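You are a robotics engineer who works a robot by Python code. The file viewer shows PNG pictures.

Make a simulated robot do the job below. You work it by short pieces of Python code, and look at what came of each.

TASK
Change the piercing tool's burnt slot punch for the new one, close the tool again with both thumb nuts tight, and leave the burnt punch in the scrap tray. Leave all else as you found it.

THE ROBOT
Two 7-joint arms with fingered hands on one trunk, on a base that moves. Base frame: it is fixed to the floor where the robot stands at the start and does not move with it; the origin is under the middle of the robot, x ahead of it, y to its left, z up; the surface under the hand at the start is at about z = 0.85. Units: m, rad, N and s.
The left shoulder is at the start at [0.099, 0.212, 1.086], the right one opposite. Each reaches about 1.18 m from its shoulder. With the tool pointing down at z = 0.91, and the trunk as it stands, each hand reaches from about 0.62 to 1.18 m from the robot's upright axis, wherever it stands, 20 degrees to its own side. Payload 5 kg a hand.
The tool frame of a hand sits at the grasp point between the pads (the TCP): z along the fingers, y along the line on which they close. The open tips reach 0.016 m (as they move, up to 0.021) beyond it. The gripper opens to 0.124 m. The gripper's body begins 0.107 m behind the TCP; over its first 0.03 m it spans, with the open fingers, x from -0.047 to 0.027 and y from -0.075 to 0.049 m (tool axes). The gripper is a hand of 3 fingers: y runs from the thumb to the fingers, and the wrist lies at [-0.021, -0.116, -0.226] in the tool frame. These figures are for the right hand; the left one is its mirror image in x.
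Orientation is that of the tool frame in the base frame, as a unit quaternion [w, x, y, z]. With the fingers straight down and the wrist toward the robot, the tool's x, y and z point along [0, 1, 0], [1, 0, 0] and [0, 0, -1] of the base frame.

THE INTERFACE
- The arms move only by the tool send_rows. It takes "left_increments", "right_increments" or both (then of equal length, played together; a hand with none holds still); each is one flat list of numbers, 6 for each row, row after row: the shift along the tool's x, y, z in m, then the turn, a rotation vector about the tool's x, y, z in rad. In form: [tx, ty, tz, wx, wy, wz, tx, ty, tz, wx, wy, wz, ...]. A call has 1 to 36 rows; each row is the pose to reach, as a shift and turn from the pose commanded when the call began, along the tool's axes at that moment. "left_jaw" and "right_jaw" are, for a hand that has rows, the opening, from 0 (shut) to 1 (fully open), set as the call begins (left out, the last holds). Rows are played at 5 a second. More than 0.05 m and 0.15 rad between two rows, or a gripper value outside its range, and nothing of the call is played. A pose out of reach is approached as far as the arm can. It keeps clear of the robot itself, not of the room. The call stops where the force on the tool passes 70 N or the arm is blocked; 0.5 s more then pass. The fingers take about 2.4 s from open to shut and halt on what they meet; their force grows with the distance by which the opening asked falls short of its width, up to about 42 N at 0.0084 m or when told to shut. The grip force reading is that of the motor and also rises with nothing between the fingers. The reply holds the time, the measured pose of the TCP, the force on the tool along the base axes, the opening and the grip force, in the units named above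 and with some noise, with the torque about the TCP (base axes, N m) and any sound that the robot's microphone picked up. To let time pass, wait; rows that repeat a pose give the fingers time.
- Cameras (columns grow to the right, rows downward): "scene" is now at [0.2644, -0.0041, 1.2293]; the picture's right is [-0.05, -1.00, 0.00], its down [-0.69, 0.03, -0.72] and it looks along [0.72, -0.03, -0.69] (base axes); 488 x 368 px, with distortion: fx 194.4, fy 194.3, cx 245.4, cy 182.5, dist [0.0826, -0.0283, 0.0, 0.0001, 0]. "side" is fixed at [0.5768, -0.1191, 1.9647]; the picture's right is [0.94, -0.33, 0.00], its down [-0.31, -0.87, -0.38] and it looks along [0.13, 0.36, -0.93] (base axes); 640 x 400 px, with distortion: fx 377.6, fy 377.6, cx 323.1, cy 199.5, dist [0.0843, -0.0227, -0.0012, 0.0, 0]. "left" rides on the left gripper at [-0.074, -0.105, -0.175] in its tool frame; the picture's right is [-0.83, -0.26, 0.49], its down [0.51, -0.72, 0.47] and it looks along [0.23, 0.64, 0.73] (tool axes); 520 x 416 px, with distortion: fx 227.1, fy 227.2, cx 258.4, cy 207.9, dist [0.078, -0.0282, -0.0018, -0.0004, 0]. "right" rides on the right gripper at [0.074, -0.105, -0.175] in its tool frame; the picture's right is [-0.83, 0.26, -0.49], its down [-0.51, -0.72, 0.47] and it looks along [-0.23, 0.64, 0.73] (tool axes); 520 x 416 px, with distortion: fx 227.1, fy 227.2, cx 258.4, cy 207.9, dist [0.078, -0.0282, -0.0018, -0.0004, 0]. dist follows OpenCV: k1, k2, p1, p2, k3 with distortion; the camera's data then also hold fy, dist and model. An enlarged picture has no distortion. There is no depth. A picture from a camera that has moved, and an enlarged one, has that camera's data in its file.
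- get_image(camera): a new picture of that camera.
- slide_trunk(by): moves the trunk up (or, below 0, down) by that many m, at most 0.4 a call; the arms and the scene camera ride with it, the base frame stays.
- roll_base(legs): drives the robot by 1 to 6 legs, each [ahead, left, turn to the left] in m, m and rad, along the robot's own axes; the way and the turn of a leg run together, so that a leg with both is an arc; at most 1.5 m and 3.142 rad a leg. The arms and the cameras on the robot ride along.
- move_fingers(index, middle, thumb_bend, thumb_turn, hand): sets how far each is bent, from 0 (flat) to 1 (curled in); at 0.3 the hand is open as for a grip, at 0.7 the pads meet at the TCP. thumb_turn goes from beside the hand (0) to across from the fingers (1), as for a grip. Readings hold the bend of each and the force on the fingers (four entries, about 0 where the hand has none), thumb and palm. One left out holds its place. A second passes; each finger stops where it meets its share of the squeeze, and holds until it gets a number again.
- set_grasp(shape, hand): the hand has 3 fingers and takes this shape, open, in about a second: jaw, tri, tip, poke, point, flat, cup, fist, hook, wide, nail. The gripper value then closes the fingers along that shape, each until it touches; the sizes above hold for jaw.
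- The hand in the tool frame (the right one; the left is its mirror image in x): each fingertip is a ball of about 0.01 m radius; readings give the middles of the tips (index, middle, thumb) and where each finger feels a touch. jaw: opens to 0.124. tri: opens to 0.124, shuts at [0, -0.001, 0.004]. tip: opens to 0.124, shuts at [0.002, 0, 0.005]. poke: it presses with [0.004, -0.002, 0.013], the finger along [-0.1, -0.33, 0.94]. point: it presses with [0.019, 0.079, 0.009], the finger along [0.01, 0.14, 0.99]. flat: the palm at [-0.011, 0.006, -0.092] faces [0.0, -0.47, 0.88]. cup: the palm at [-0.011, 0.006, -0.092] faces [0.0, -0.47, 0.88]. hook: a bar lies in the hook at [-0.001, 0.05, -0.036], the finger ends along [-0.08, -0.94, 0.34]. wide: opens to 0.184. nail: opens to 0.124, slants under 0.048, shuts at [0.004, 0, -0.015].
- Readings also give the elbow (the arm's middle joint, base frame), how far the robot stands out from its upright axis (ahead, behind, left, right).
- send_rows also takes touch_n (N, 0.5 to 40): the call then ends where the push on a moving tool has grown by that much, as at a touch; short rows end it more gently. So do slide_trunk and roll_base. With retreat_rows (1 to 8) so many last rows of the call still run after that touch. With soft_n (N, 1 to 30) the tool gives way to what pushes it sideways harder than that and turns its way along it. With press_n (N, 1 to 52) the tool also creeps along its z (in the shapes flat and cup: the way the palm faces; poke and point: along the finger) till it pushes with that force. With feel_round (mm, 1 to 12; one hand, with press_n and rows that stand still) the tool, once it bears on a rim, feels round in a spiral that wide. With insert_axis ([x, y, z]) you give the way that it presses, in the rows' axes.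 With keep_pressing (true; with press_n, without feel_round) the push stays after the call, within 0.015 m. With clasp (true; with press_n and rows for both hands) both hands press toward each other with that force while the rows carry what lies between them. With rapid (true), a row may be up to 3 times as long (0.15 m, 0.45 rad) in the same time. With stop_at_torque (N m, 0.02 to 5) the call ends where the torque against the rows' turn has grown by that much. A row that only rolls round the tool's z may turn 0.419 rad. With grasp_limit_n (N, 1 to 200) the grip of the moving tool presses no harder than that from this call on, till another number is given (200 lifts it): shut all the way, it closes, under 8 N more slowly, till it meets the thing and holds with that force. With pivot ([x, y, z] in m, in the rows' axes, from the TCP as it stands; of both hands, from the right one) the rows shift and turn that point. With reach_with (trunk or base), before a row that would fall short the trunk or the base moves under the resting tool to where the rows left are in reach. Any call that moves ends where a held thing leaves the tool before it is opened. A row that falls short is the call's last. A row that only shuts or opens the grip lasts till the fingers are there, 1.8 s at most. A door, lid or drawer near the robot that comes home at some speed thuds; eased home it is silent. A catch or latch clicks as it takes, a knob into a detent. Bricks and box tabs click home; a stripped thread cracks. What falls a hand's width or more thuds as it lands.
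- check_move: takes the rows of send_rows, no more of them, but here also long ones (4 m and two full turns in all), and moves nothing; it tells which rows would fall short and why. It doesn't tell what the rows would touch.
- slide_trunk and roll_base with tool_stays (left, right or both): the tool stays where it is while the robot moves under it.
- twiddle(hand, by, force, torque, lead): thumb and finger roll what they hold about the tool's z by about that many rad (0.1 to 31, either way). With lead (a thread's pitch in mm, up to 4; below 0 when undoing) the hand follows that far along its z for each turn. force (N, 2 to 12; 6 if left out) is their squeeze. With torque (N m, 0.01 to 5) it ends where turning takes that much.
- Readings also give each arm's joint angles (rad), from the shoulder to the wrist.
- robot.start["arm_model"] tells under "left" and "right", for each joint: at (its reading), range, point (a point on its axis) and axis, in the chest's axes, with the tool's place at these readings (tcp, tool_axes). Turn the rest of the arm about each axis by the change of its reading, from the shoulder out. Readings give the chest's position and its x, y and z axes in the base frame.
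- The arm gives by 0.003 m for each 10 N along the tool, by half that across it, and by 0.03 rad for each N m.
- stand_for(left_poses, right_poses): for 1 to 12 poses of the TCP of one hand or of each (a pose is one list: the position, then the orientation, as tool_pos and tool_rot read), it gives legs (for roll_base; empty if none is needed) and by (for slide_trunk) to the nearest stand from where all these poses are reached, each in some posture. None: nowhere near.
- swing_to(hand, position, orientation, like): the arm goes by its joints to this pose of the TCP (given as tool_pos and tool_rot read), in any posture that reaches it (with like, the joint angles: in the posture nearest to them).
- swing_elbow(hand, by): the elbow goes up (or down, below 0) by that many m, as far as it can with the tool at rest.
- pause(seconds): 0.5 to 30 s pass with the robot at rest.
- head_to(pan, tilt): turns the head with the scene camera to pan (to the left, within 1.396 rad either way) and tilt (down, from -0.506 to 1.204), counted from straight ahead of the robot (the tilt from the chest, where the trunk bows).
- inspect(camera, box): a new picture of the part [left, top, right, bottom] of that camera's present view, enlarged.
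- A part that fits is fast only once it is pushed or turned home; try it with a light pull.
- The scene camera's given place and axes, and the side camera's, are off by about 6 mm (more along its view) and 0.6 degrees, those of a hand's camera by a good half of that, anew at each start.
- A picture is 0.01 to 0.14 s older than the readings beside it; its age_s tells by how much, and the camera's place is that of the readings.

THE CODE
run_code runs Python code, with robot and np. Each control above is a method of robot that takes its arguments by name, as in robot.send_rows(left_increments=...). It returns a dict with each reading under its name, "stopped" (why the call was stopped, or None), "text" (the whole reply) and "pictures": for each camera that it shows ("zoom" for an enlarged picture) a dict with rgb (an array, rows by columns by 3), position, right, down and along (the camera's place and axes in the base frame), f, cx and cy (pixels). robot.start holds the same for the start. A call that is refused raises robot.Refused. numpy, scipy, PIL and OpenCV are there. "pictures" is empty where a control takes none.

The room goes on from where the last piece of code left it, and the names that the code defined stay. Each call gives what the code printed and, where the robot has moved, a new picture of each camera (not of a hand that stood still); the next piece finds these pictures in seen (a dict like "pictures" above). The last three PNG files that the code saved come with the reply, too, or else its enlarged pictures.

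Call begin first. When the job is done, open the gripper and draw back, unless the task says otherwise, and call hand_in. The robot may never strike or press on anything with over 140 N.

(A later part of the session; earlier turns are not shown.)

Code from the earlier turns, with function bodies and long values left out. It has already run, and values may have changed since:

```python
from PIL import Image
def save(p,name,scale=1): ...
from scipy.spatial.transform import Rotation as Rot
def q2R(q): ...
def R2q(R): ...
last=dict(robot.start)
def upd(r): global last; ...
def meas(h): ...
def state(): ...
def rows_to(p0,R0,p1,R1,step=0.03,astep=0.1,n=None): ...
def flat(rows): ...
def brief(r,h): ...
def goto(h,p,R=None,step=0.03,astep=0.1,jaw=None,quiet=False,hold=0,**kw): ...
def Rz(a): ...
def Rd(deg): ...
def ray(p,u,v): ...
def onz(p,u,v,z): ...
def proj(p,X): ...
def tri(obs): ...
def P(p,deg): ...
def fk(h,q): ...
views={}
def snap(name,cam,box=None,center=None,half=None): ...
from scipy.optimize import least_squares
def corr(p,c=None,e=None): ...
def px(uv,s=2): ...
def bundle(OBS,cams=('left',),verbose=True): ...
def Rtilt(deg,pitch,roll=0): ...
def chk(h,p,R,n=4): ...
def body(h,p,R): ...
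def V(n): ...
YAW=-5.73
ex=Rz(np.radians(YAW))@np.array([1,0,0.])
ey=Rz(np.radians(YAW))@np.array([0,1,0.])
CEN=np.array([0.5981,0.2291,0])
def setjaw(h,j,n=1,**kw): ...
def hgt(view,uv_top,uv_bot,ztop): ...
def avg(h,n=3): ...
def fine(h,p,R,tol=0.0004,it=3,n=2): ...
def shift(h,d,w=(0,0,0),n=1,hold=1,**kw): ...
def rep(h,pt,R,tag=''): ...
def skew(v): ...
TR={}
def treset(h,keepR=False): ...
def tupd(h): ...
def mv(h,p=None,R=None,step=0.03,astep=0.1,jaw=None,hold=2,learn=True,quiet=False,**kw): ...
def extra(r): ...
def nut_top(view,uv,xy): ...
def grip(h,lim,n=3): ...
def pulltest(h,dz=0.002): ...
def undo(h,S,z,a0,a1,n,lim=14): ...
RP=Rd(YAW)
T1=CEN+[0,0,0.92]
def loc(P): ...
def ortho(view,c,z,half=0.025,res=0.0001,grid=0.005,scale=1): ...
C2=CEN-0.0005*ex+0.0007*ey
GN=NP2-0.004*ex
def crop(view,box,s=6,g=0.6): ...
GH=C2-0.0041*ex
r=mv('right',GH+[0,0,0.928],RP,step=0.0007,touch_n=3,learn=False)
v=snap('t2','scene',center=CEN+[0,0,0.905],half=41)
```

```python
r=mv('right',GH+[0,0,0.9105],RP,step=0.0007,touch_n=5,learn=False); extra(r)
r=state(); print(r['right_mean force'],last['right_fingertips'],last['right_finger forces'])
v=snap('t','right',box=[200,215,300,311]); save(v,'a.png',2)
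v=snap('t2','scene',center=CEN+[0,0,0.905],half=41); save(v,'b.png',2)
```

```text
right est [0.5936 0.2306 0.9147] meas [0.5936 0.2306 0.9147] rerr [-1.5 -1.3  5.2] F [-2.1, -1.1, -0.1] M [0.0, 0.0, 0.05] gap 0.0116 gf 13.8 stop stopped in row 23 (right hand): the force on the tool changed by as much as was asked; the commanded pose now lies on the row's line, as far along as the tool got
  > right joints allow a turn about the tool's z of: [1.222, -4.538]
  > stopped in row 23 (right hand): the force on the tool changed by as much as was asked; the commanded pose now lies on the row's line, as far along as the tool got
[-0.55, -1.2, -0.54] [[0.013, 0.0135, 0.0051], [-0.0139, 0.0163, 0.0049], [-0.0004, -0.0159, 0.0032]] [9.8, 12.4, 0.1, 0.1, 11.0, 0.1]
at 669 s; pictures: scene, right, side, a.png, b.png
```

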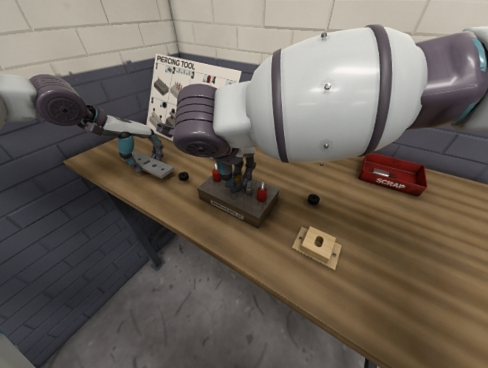

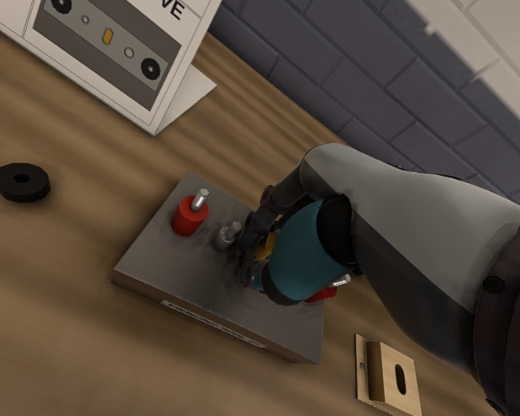

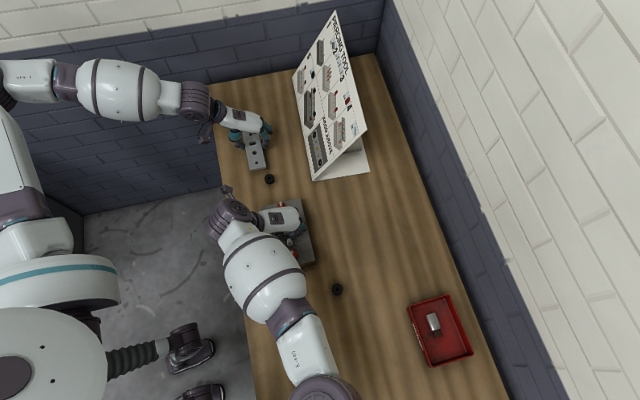

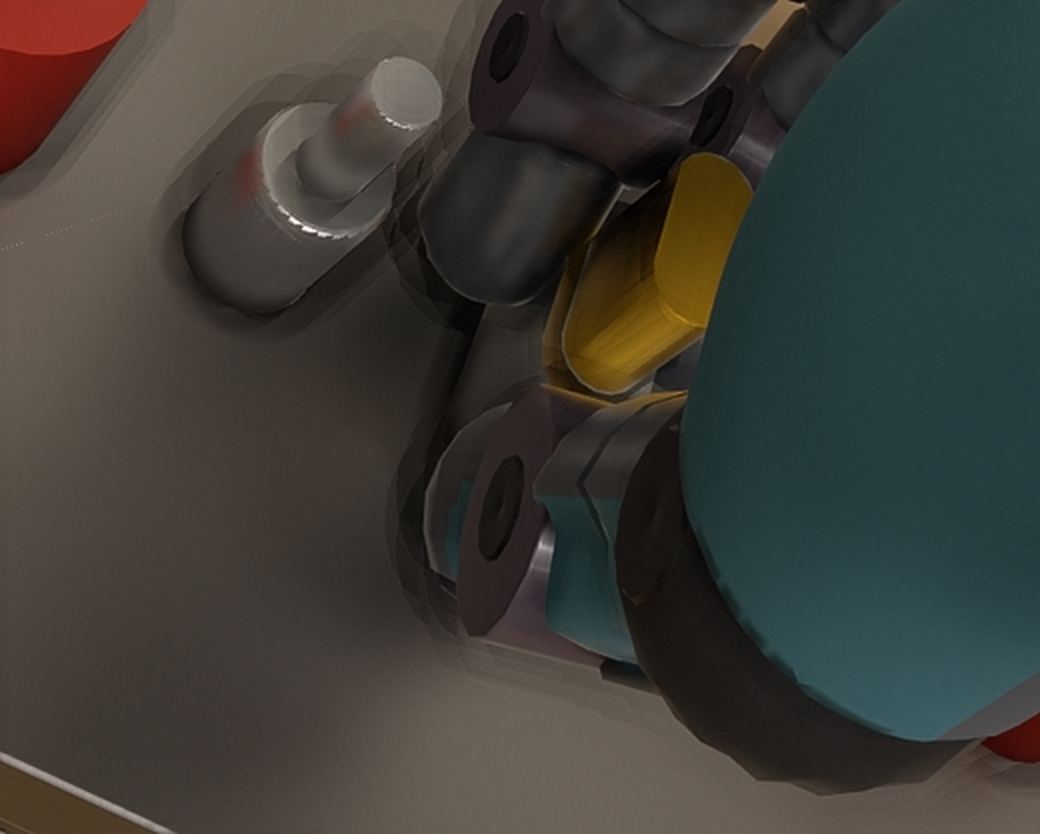

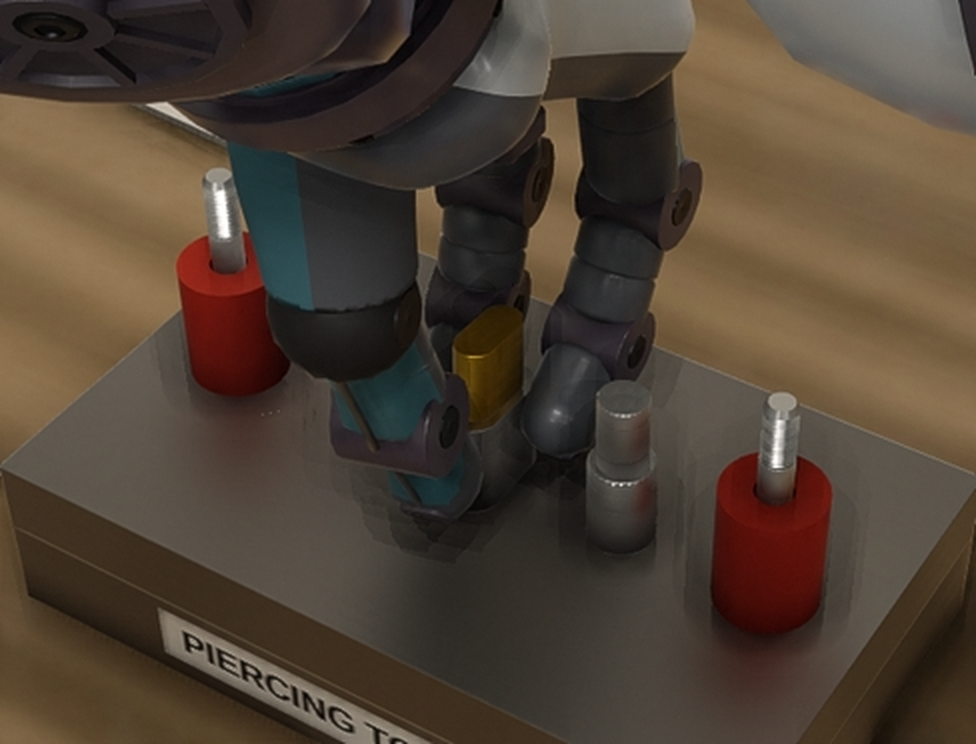

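```python
r=setjaw('right',0.38,3); extra(r); brief(r,'right')
r=mv('right',GH+[0,0,0.972],RP,step=0.006); extra(r)
v=snap('Q1','right',center=T1,half=90); save(v,'a.png',2)
mv('right',GH+[0,0,1.02],RP,step=0.02)
R=Rtilt(45,-20,0); p=T1-R@np.array((0.06,0.03,0.13)); t=chk('right',p,R,6); print(p,t)
if t.startswith('every'):
    mv('right',p,R,hold=3); v=snap('Q2','right',center=T1,half=75); save(v,'b.png',2)
v=snap('t2','scene',center=CEN+[0,0,0.915],half=41); save(v,'c.png',2)
```

```text
> right joints allow a turn about the tool's z of: [1.222, -4.538]
right pos [0.5933, 0.2305, 0.9143] rot [0.001, 0.74, 0.672, 0.0] F [-0.3, 0.8, -0.4] M [-0.03, 0.02, -0.02] gap 0.0486 gf 0.1 stopped None
right est [0.5938 0.2308 0.9729] meas [0.594  0.2313 0.9738] rerr [-1.5 -1.3  3.8] F [-0.17, -0.41, 0.05] M [-0.01, 0.0, 0.0] gap 0.0486 gf 0.0 stop None
  > right joints allow a turn about the tool's z of: [1.571, -4.538]
right est [0.5934 0.2297 1.0199] meas [0.593  0.2288 1.0197] rerr [-1.5 -1.3  3.8] F [-0.08, 0.19, 0.2] M [-0.03, -0.02, -0.02] gap 0.0486 gf 0.1 stop None
[0.5892 0.1353 1.0319] every row is in reach
right fingertips at the last pose, as now bent (base frame): [[0.604, 0.166, 1.039], [0.622, 0.15, 1.039], [0.567, 0.113, 1.018]]
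right est [0.5892 0.1348 1.0313] meas [0.5892 0.1341 1.0305] rerr [5.7 0.8 0.7] F [-0.27, 0.36, -0.19] M [0.05, -0.02, 0.03] gap 0.0486 gf 0.0 stop None
at 678 s; pictures: scene, right, side, a.png, b.png, c.png
```

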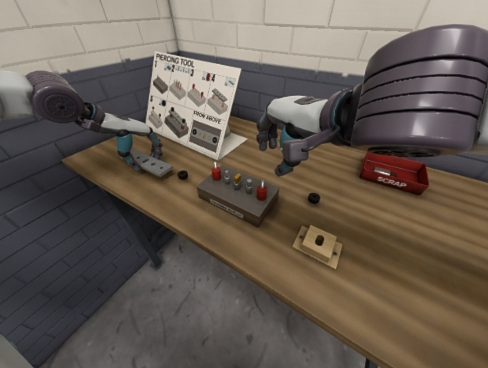

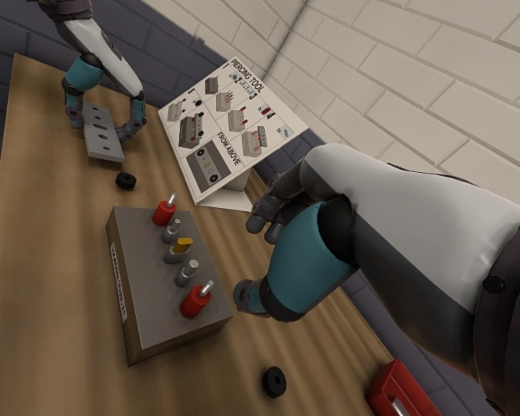

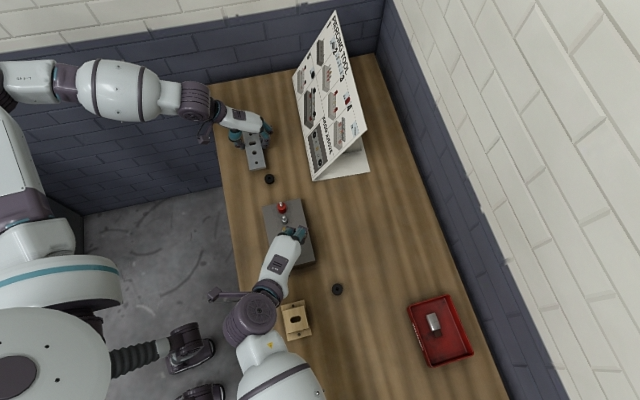

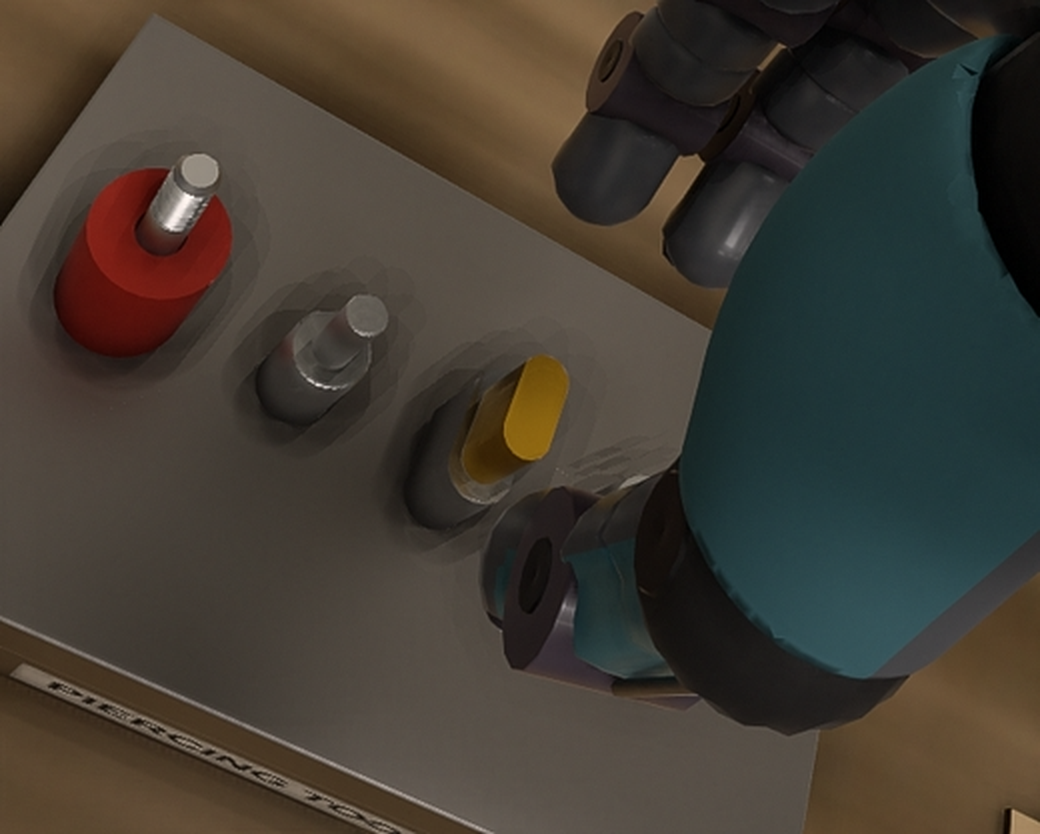

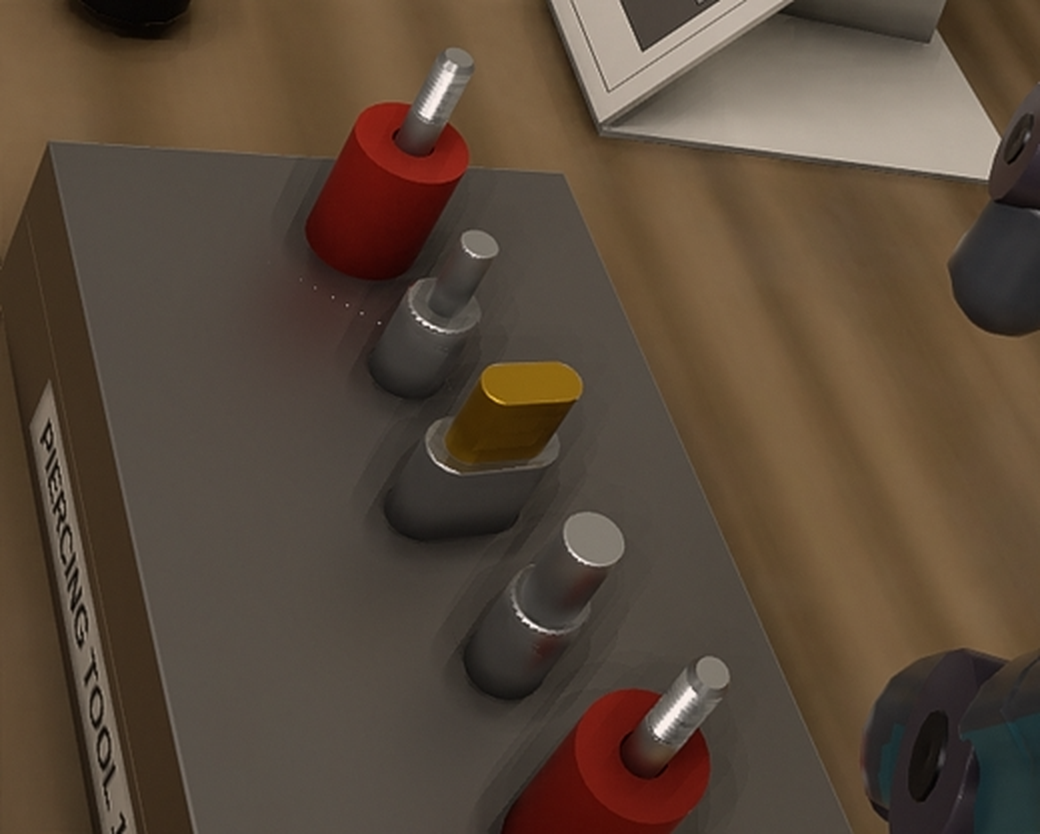

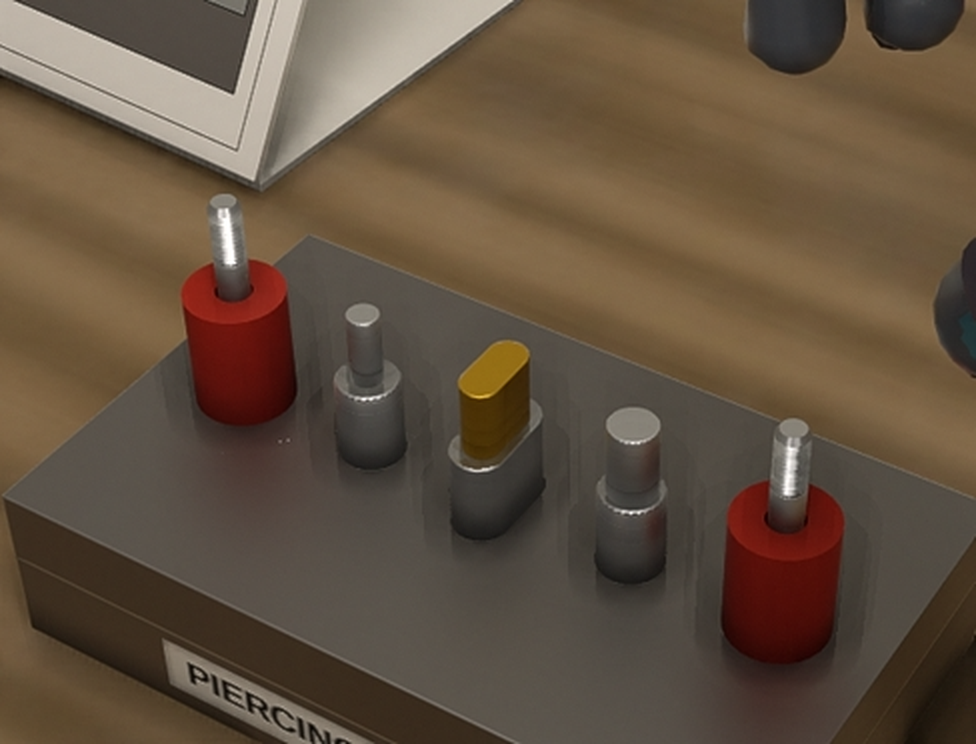

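```python
for nm,a,b in [('slot',(536,408),(531,383)),('small',(367,315),(479,244)),('sL',(199,171),(457,60))]:
    Pp,e=tri([(V('Q1'),*px(a)),(V('Q2'),*px(b))]); print(nm,loc(Pp),e)
mv('right',[0.66,-0.05,1.03],Rd(45),hold=3)
print('left before',TR['left']['p'],meas('left')[0],last['left_fingertips'],last['left_finger_gap'])
mv('left',[0.585,0.56,1.0],RP,step=0.01,learn=True)
mv('left',CEN+[0,0,1.0],RP,step=0.015,learn=True)
for z in [0.99,0.978]: mv('left',CEN+[0,0,z],RP,step=0.004,hold=3)
v=snap('pl2','left',center=TR['left']['p']-0.03*ey,half=130); save(v,'a.png',2)
v=snap('pl2R','right',center=CEN+[0,0,0.945],half=85); save(v,'b.png',2)
v=snap('pl2s','scene',center=CEN+[0,0,0.94],half=55); save(v,'c.png',2)
```

```text
slot [ -0.2   1.  935. ] [0.0003, 0.0003]
small [  0.2  37.1 935.1] [0.0003, 0.0003]
sL [  0.4  75.3 951.4] [0.0004, 0.0004]
right est [ 0.6596 -0.0499  1.0297] meas [ 0.659  -0.0496  1.0295] rerr [2.6 1.1 3.2] F [0.48, -0.07, -0.25] M [0.0, 0.02, 0.03] gap 0.0485 gf 0.1 stop None
left before [0.585 0.56  0.885] [0.5853 0.5597 0.8856] [[-0.012, 0.0312, 0.0046], [0.0124, 0.0323, 0.0055], [0.0004, -0.0348, 0.0046]] 0.0415
left est [0.5861 0.56   1.0001] meas [0.5865 0.56   1.0001] rerr [ 0.   0.  -3.2] F [0.46, -0.06, -6.73] M [-0.03, 0.0, 0.0] gap 0.0415 gf 27.8 stop None
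left est [0.5969 0.2289 0.9992] meas [0.5962 0.2287 0.9987] rerr [ 0.   0.  -3.2] F [-0.05, -0.55, -6.89] M [-0.04, -0.03, -0.02] gap 0.0415 gf 27.6 stop None
left est [0.5983 0.2289 0.9902] meas [0.5987 0.2286 0.9905] rerr [ 0.   0.  -3.2] F [-0.13, 0.21, -7.05] M [0.0, -0.05, -0.04] gap 0.0415 gf 27.9 stop None
left est [0.5984 0.2288 0.978 ] meas [0.5992 0.2282 0.9781] rerr [ 0.   0.  -3.2] F [0.09, -0.04, -7.0] M [0.0, -0.04, -0.02] gap 0.0415 gf 27.8 stop None
at 691 s; pictures: scene, right, left, side, a.png, b.png, c.png
```

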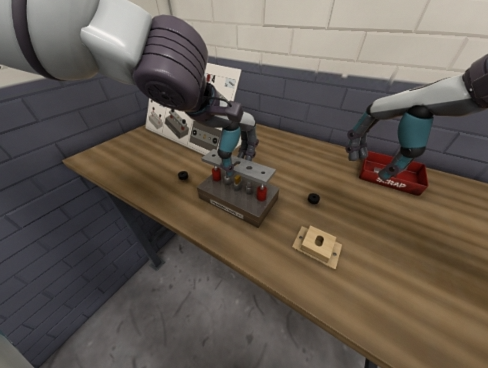

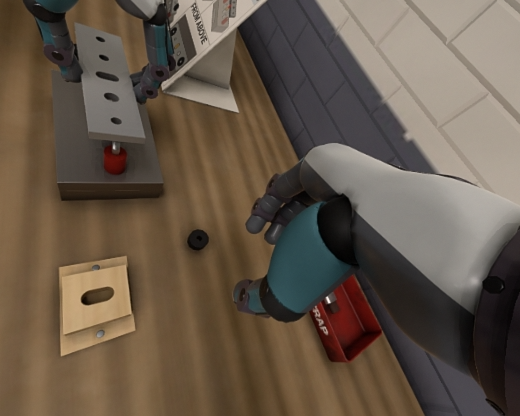

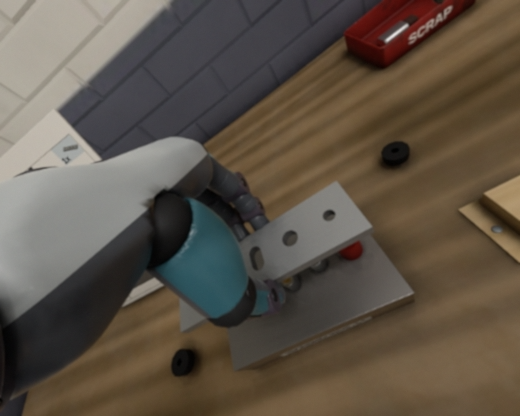

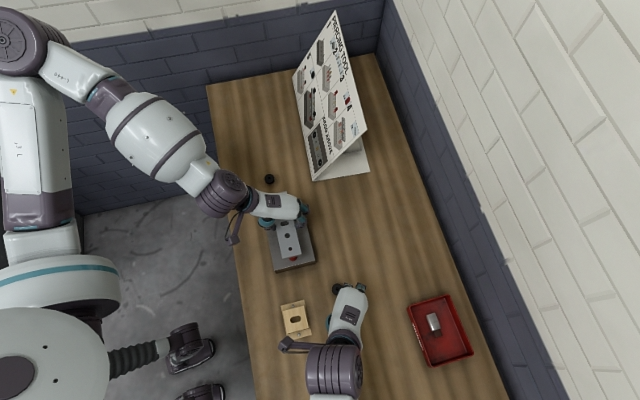

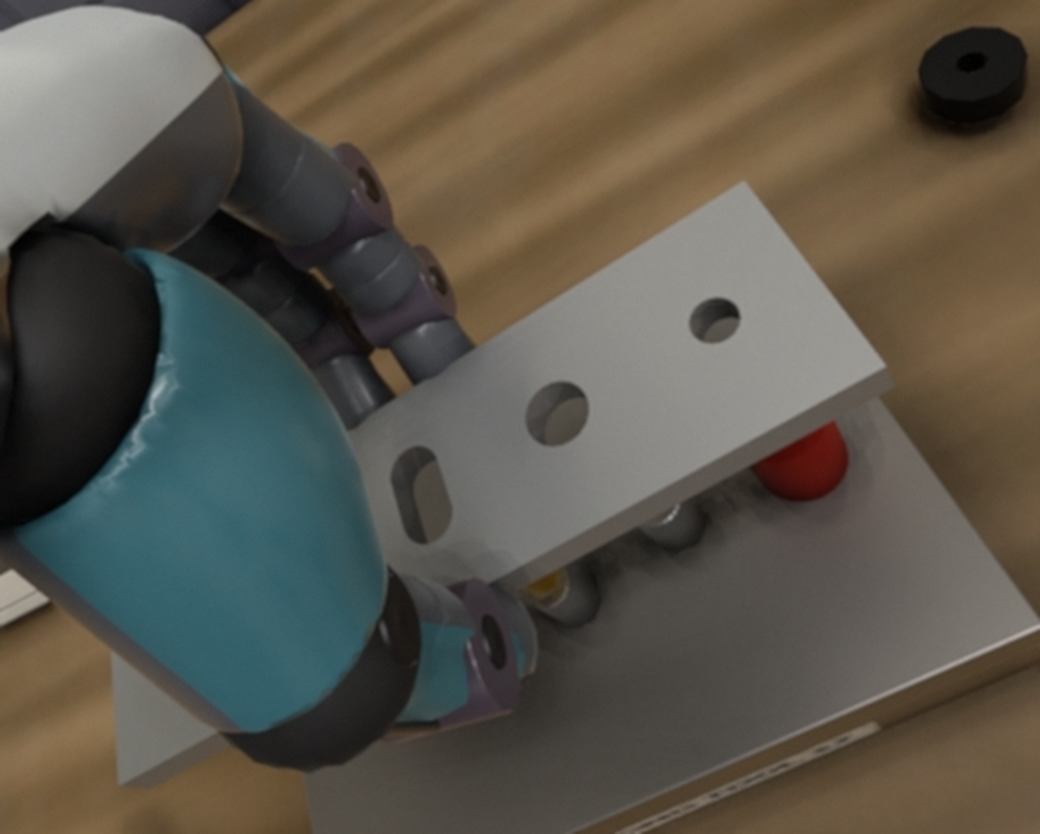

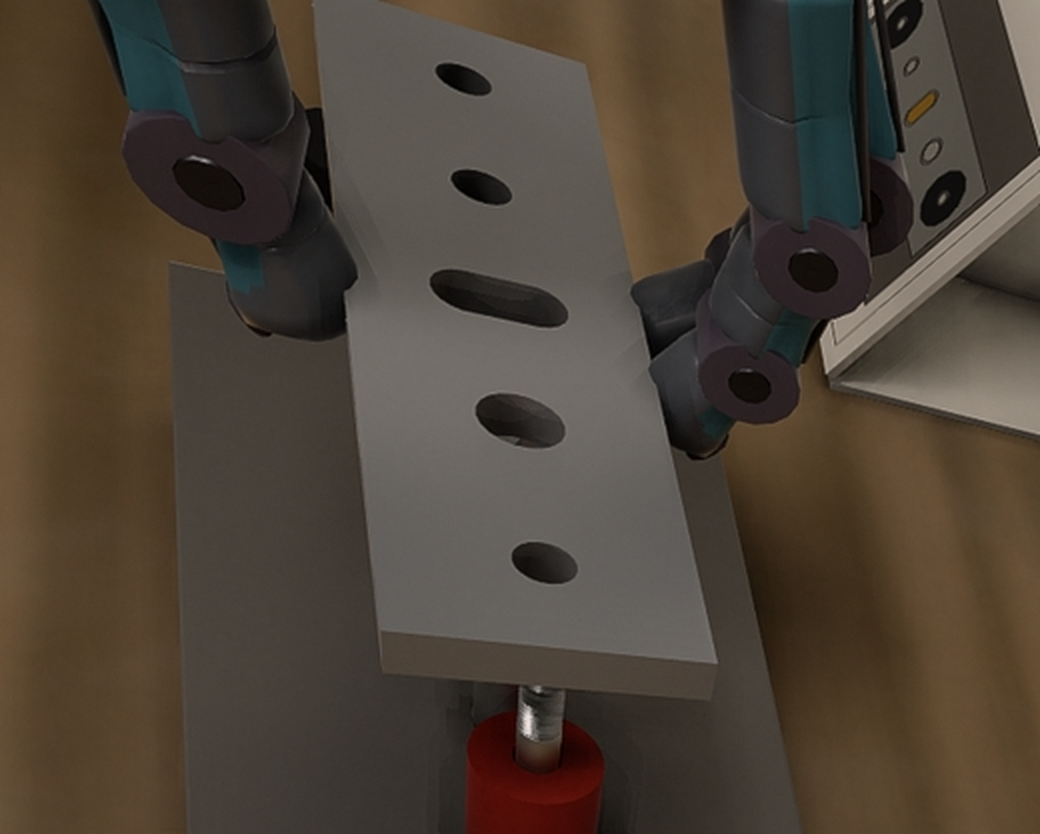

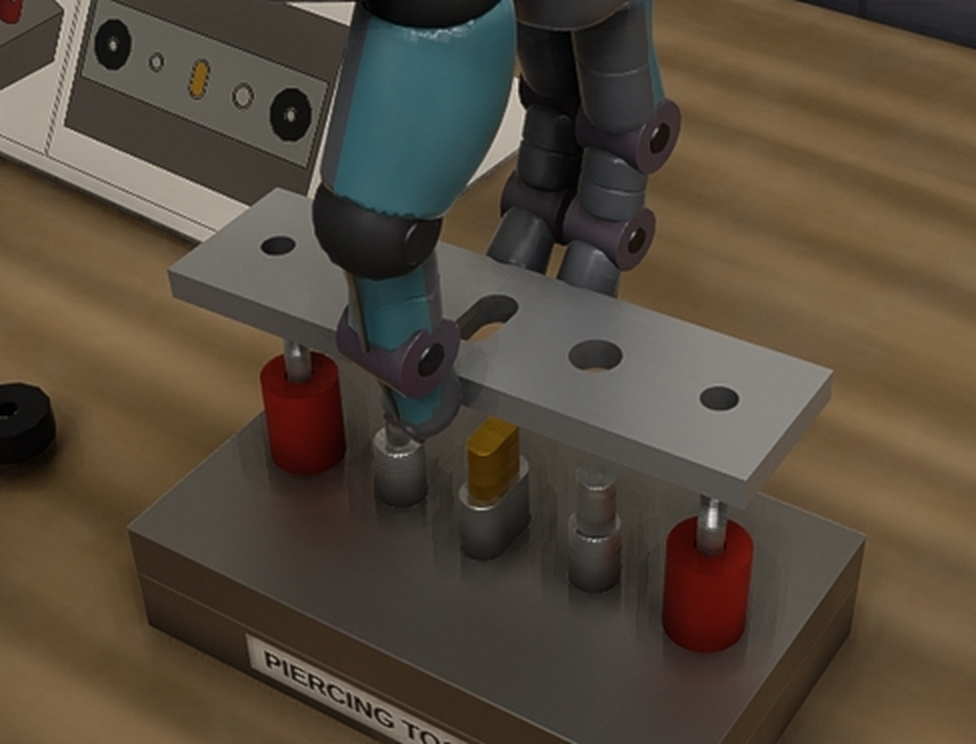

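```python
v=snap('pl2Rw','right',box=[20,10,210,205]); save(v,'a.png',2)
v=snap('pl2sw','scene',box=[188,140,292,228]); save(v,'b.png',2)
```

```text
at 691 s; pictures: a.png, b.png
```

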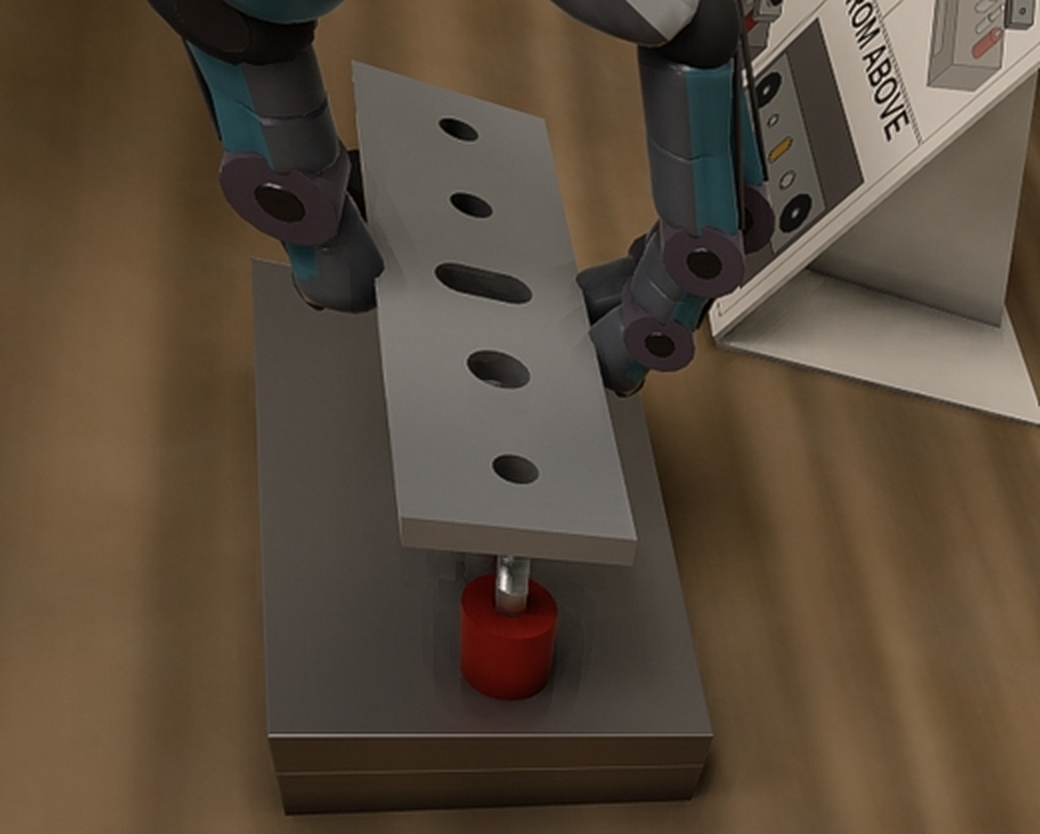

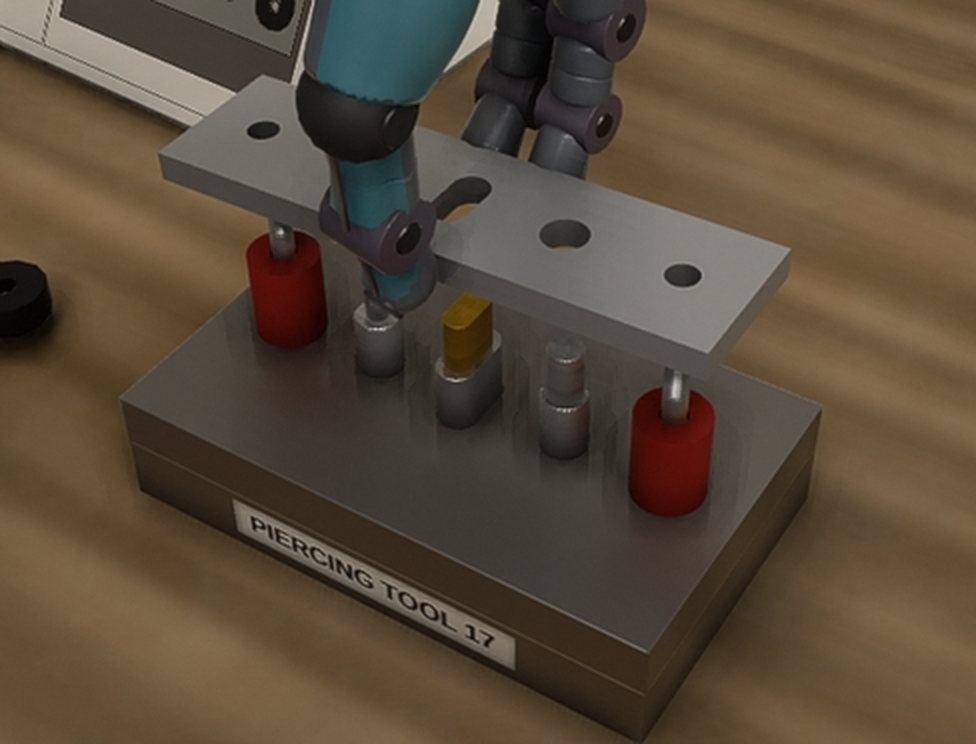

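```python
RL=Rz(np.radians(YAW))
BASE={k:CEN+RL@np.array(v) for k,v in dict(bNL=(-0.0596,0.0996,0.8945),bNR=(-0.0596,-0.0996,0.8945),bFR=(0.0596,-0.0996,0.8945),bFL=(0.0596,0.0996,0.8945),gNL=(-0.0596,0.0996,0.8507),gNR=(-0.0596,-0.0996,0.8507),gFR=(0.0596,-0.0996,0.8507)).items()}
PLATE=dict(hL=(0,0.0738,0),hR=(0,-0.0738,0),hS=(0,0.036,0),hB=(0,-0.036,0),slot=(0,0,0),pNL=(-0.026,0.0949,0),pNR=(-0.026,-0.0949,0),pFL=(0.026,0.0949,0),pFR=(0.026,-0.0949,0))
def fitplate(obs,z0):
    vs=list(obs)
    def f(x):
        res=[]; Rp=Rot.from_rotvec(x[3:6]).as_matrix()
        for i,vn in enumerate(vs):
            e=x[6+6*i:12+6*i]; q=corr(views[vn],None,e)
            for k,uv in obs[vn].items():
                Pw=BASE[k] if k in BASE else CEN+RL@(x[:3]+Rp@np.array(PLATE[k]))
                res+=list((proj(q,Pw)-px(uv))/0.5)
            res+=list(e/(np.r_[[0.001]*3,[0.004]*3] if views[vn]['cam']!='scene' else np.r_[[0.008]*3,[0.015]*3]))
        return np.array(res)
    s=least_squares(f,np.r_[0,0,z0,np.zeros(3+6*len(vs))],x_scale=0.001); x=s.x
    sd=np.sqrt(np.diag(np.linalg.inv(s.jac.T@s.jac)))
    print('rms',np.sqrt(np.mean(s.fun**2)),'pos mm',x[:3]*1000,'rot mrad',x[3:6]*1000,'sd',sd[:6]*1000)
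    Rp=Rot.from_rotvec(x[3:6]).as_matrix()
    for k in('hL','hR'): print(k,'bottom mouth',(x[:3]+Rp@(np.array(PLATE[k])-[0,0,0.01]))*1000)
    return x[:6]
xp=fitplate({'pl2Rw':dict(hL=(458.5,129),hS=(471.5,205),slot=(483.5,283),hB=(498,369),hR=(515.5,469),pNL=(352,60),pFL=(545,119),pNR=(401,516),pFR=(637,540),bNL=(251,257),bNR=(268,735),bFR=(712,735),gNR=(285,814),gFR=(691,798)),
 'pl2sw':dict(hL=(263.5,130),hB=(564.5,234),hR=(682.5,275),pNL=(159,153),pFL=(262,74),pFR=(791,250),pNR=(707,354),bNL=(121,398),bNR=(649,651),bFR=(822,409),gNL=(140,489),gNR=(641,742),gFR=(806,499))},0.977)
```

```text
rms 0.5887811742076632 pos mm [ -1.2992   1.2    978.1715] rot mrad [-29.3145  -6.16     4.4859] sd [0.2453 0.332  0.3348 1.8366 5.0601 1.3703]
hL bottom mouth [ -1.5613  74.6746 966.0119]
hR bottom mouth [ -0.9126 -72.8605 970.3401]
at 691 s; pictures: none, as the robot has not moved
```

```python
pc=TR['left']['p'].copy()
RPL=Rot.from_rotvec(RL@np.array([0.028,0.003,-0.004])).as_matrix()@TR['left']['R']
PP=pc+0.0012*ex-0.0011*ey; PP[2]=0
mv('left',PP+[0,0,0.975],RPL,step=0.001,hold=3,learn=False)
mv('left',PP+[0,0,0.966],RPL,step=0.001,hold=3,learn=False,touch_n=2.5)
v=snap('t','right',center=CEN+[0,0,0.945],half=85); save(v,'a.png',2)
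r=mv('left',PP+[0,0,0.954],RPL,step=0.0006,hold=3,learn=False,touch_n=3)
v=snap('t','right',center=CEN+[0,0,0.945],half=85); save(v,'b.png',2)
v=snap('t2','scene',center=CEN+[0,0,0.94],half=55); save(v,'c.png',2)
```

```text
left est [0.5995 0.2276 0.975 ] meas [0.5987 0.2282 0.9746] rerr [ 0.2 -1.5  1.7] F [-0.09, -0.08, -6.56] M [-0.03, -0.04, 0.0] gap 0.0417 gf 27.8 stop None
left est [0.5995 0.2276 0.966 ] meas [0.5985 0.2261 0.9665] rerr [ 0.2 -1.5  1.7] F [-0.19, -0.22, -7.35] M [-0.01, -0.01, -0.02] gap 0.0417 gf 28.2 stop None
left est [0.5995 0.2276 0.954 ] meas [0.5976 0.2268 0.9556] rerr [ 0.2 -1.5  1.7] F [0.36, -0.05, -6.7] M [0.0, 0.02, 0.0] gap 0.0413 gf 28.1 stop None
at 700 s; pictures: scene, left, side, a.png, b.png, c.png
```

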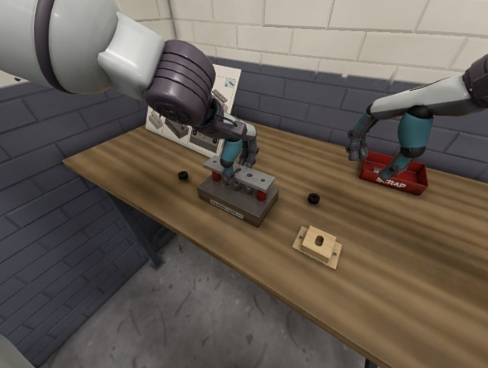

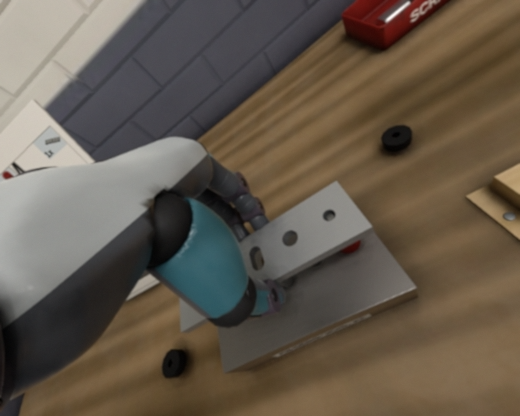

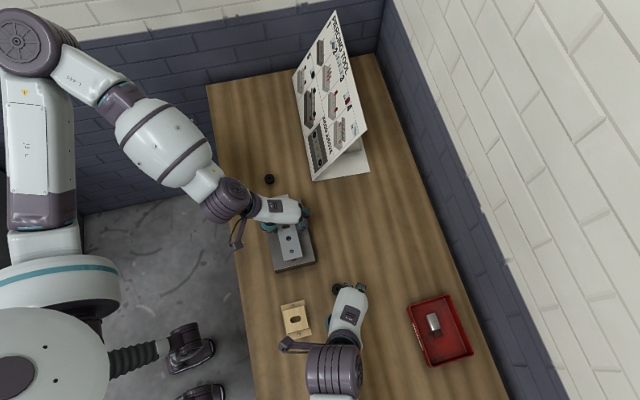

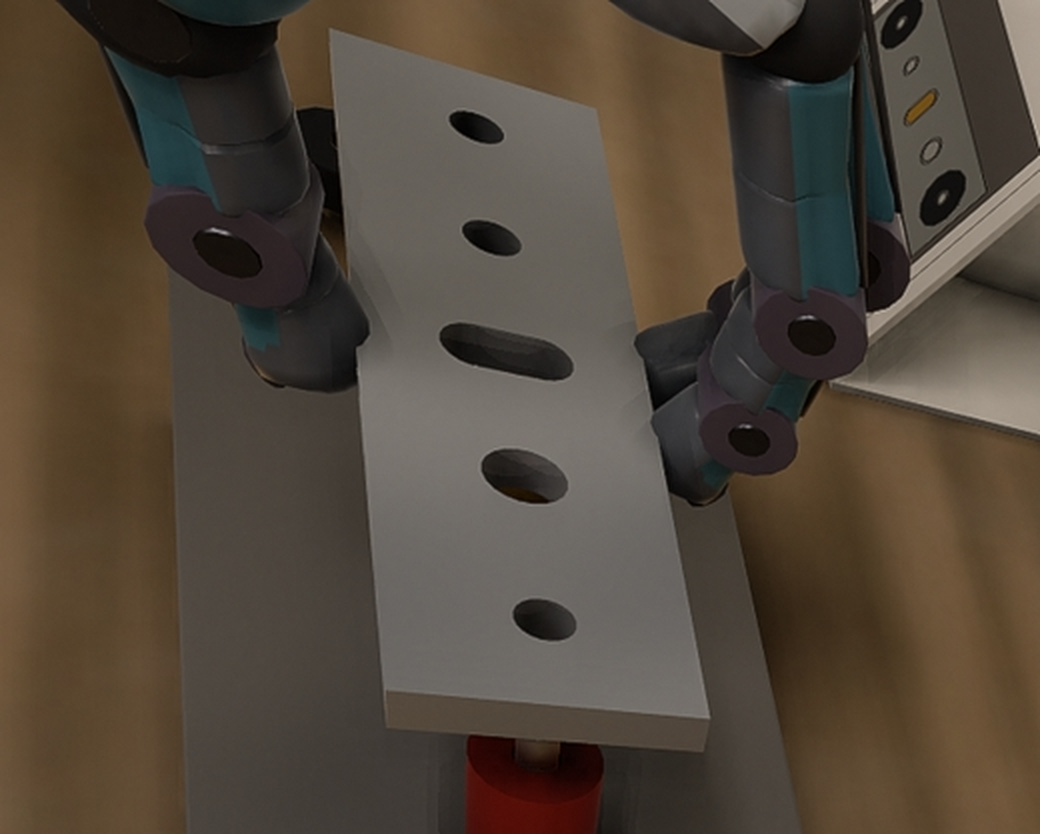

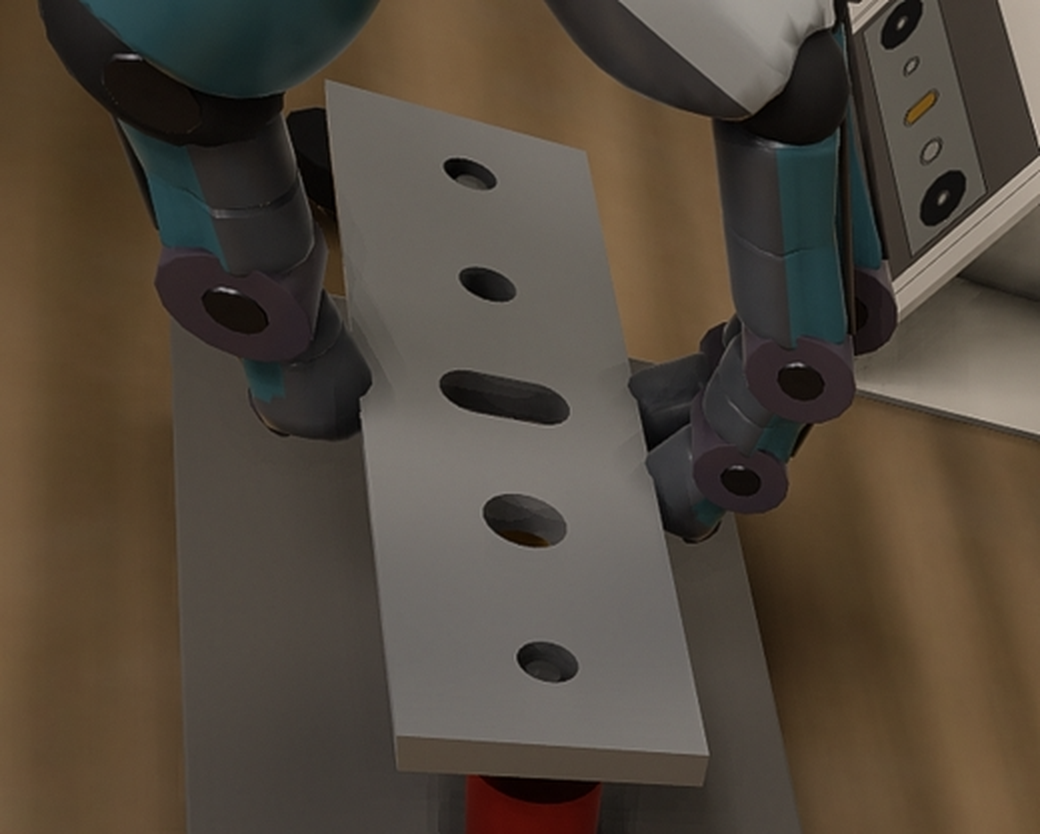

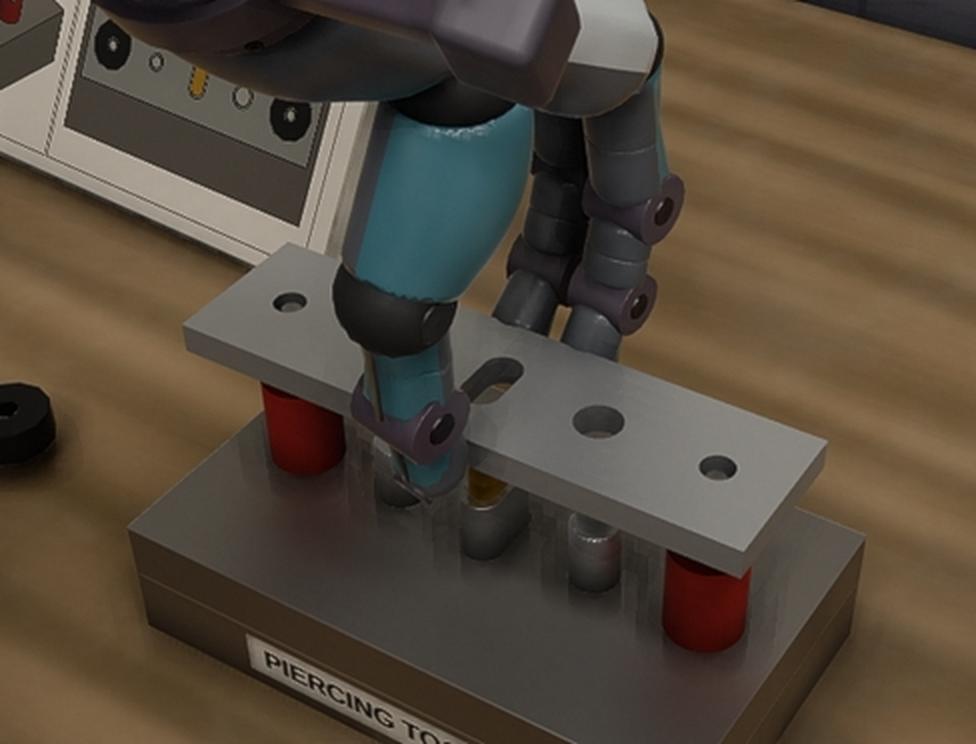

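```python
r=mv('left',PP-0.0004*ex+[0,0,0.940],RPL,step=0.0006,hold=3,learn=False,touch_n=4)
v=snap('t','right',center=CEN+[0,0,0.935],half=85); save(v,'a.png',2)
if not r['stopped']:
    r=mv('left',PP-0.0004*ex+[0,0,0.931],RPL,step=0.0005,hold=3,learn=False,touch_n=8)
r=state(); print(r['left_mean force'],r['left_moment'],r['left_tool_pos'])
v=snap('t','right',center=CEN+[0,0,0.935],half=85); save(v,'b.png',2)
v=snap('t2','scene',center=CEN+[0,0,0.93],half=55); save(v,'c.png',2)
```

```text
left est [0.5991 0.2277 0.94  ] meas [0.5983 0.2274 0.941 ] rerr [ 0.2 -1.5  1.7] F [-0.5, -0.13, -7.36] M [-0.04, -0.01, 0.01] gap 0.0413 gf 27.7 stop None
left est [0.5993 0.2266 0.9371] meas [0.5993 0.2266 0.9371] rerr [ 0.2 -1.5  1.7] F [0.2, -0.7, -4.3] M [0.0, -0.03, 0.02] gap 0.0417 gf 28.9 stop stopped in row 17 (left hand): the force on the tool changed by as much as was asked; the commanded pose now lies on the row's line, as far along as the tool got
[-0.84, -0.1, -4.45] [-0.02, -0.01, -0.01] [0.5993, 0.2266, 0.9371]
at 710 s; pictures: scene, left, side, a.png, b.png, c.png
```

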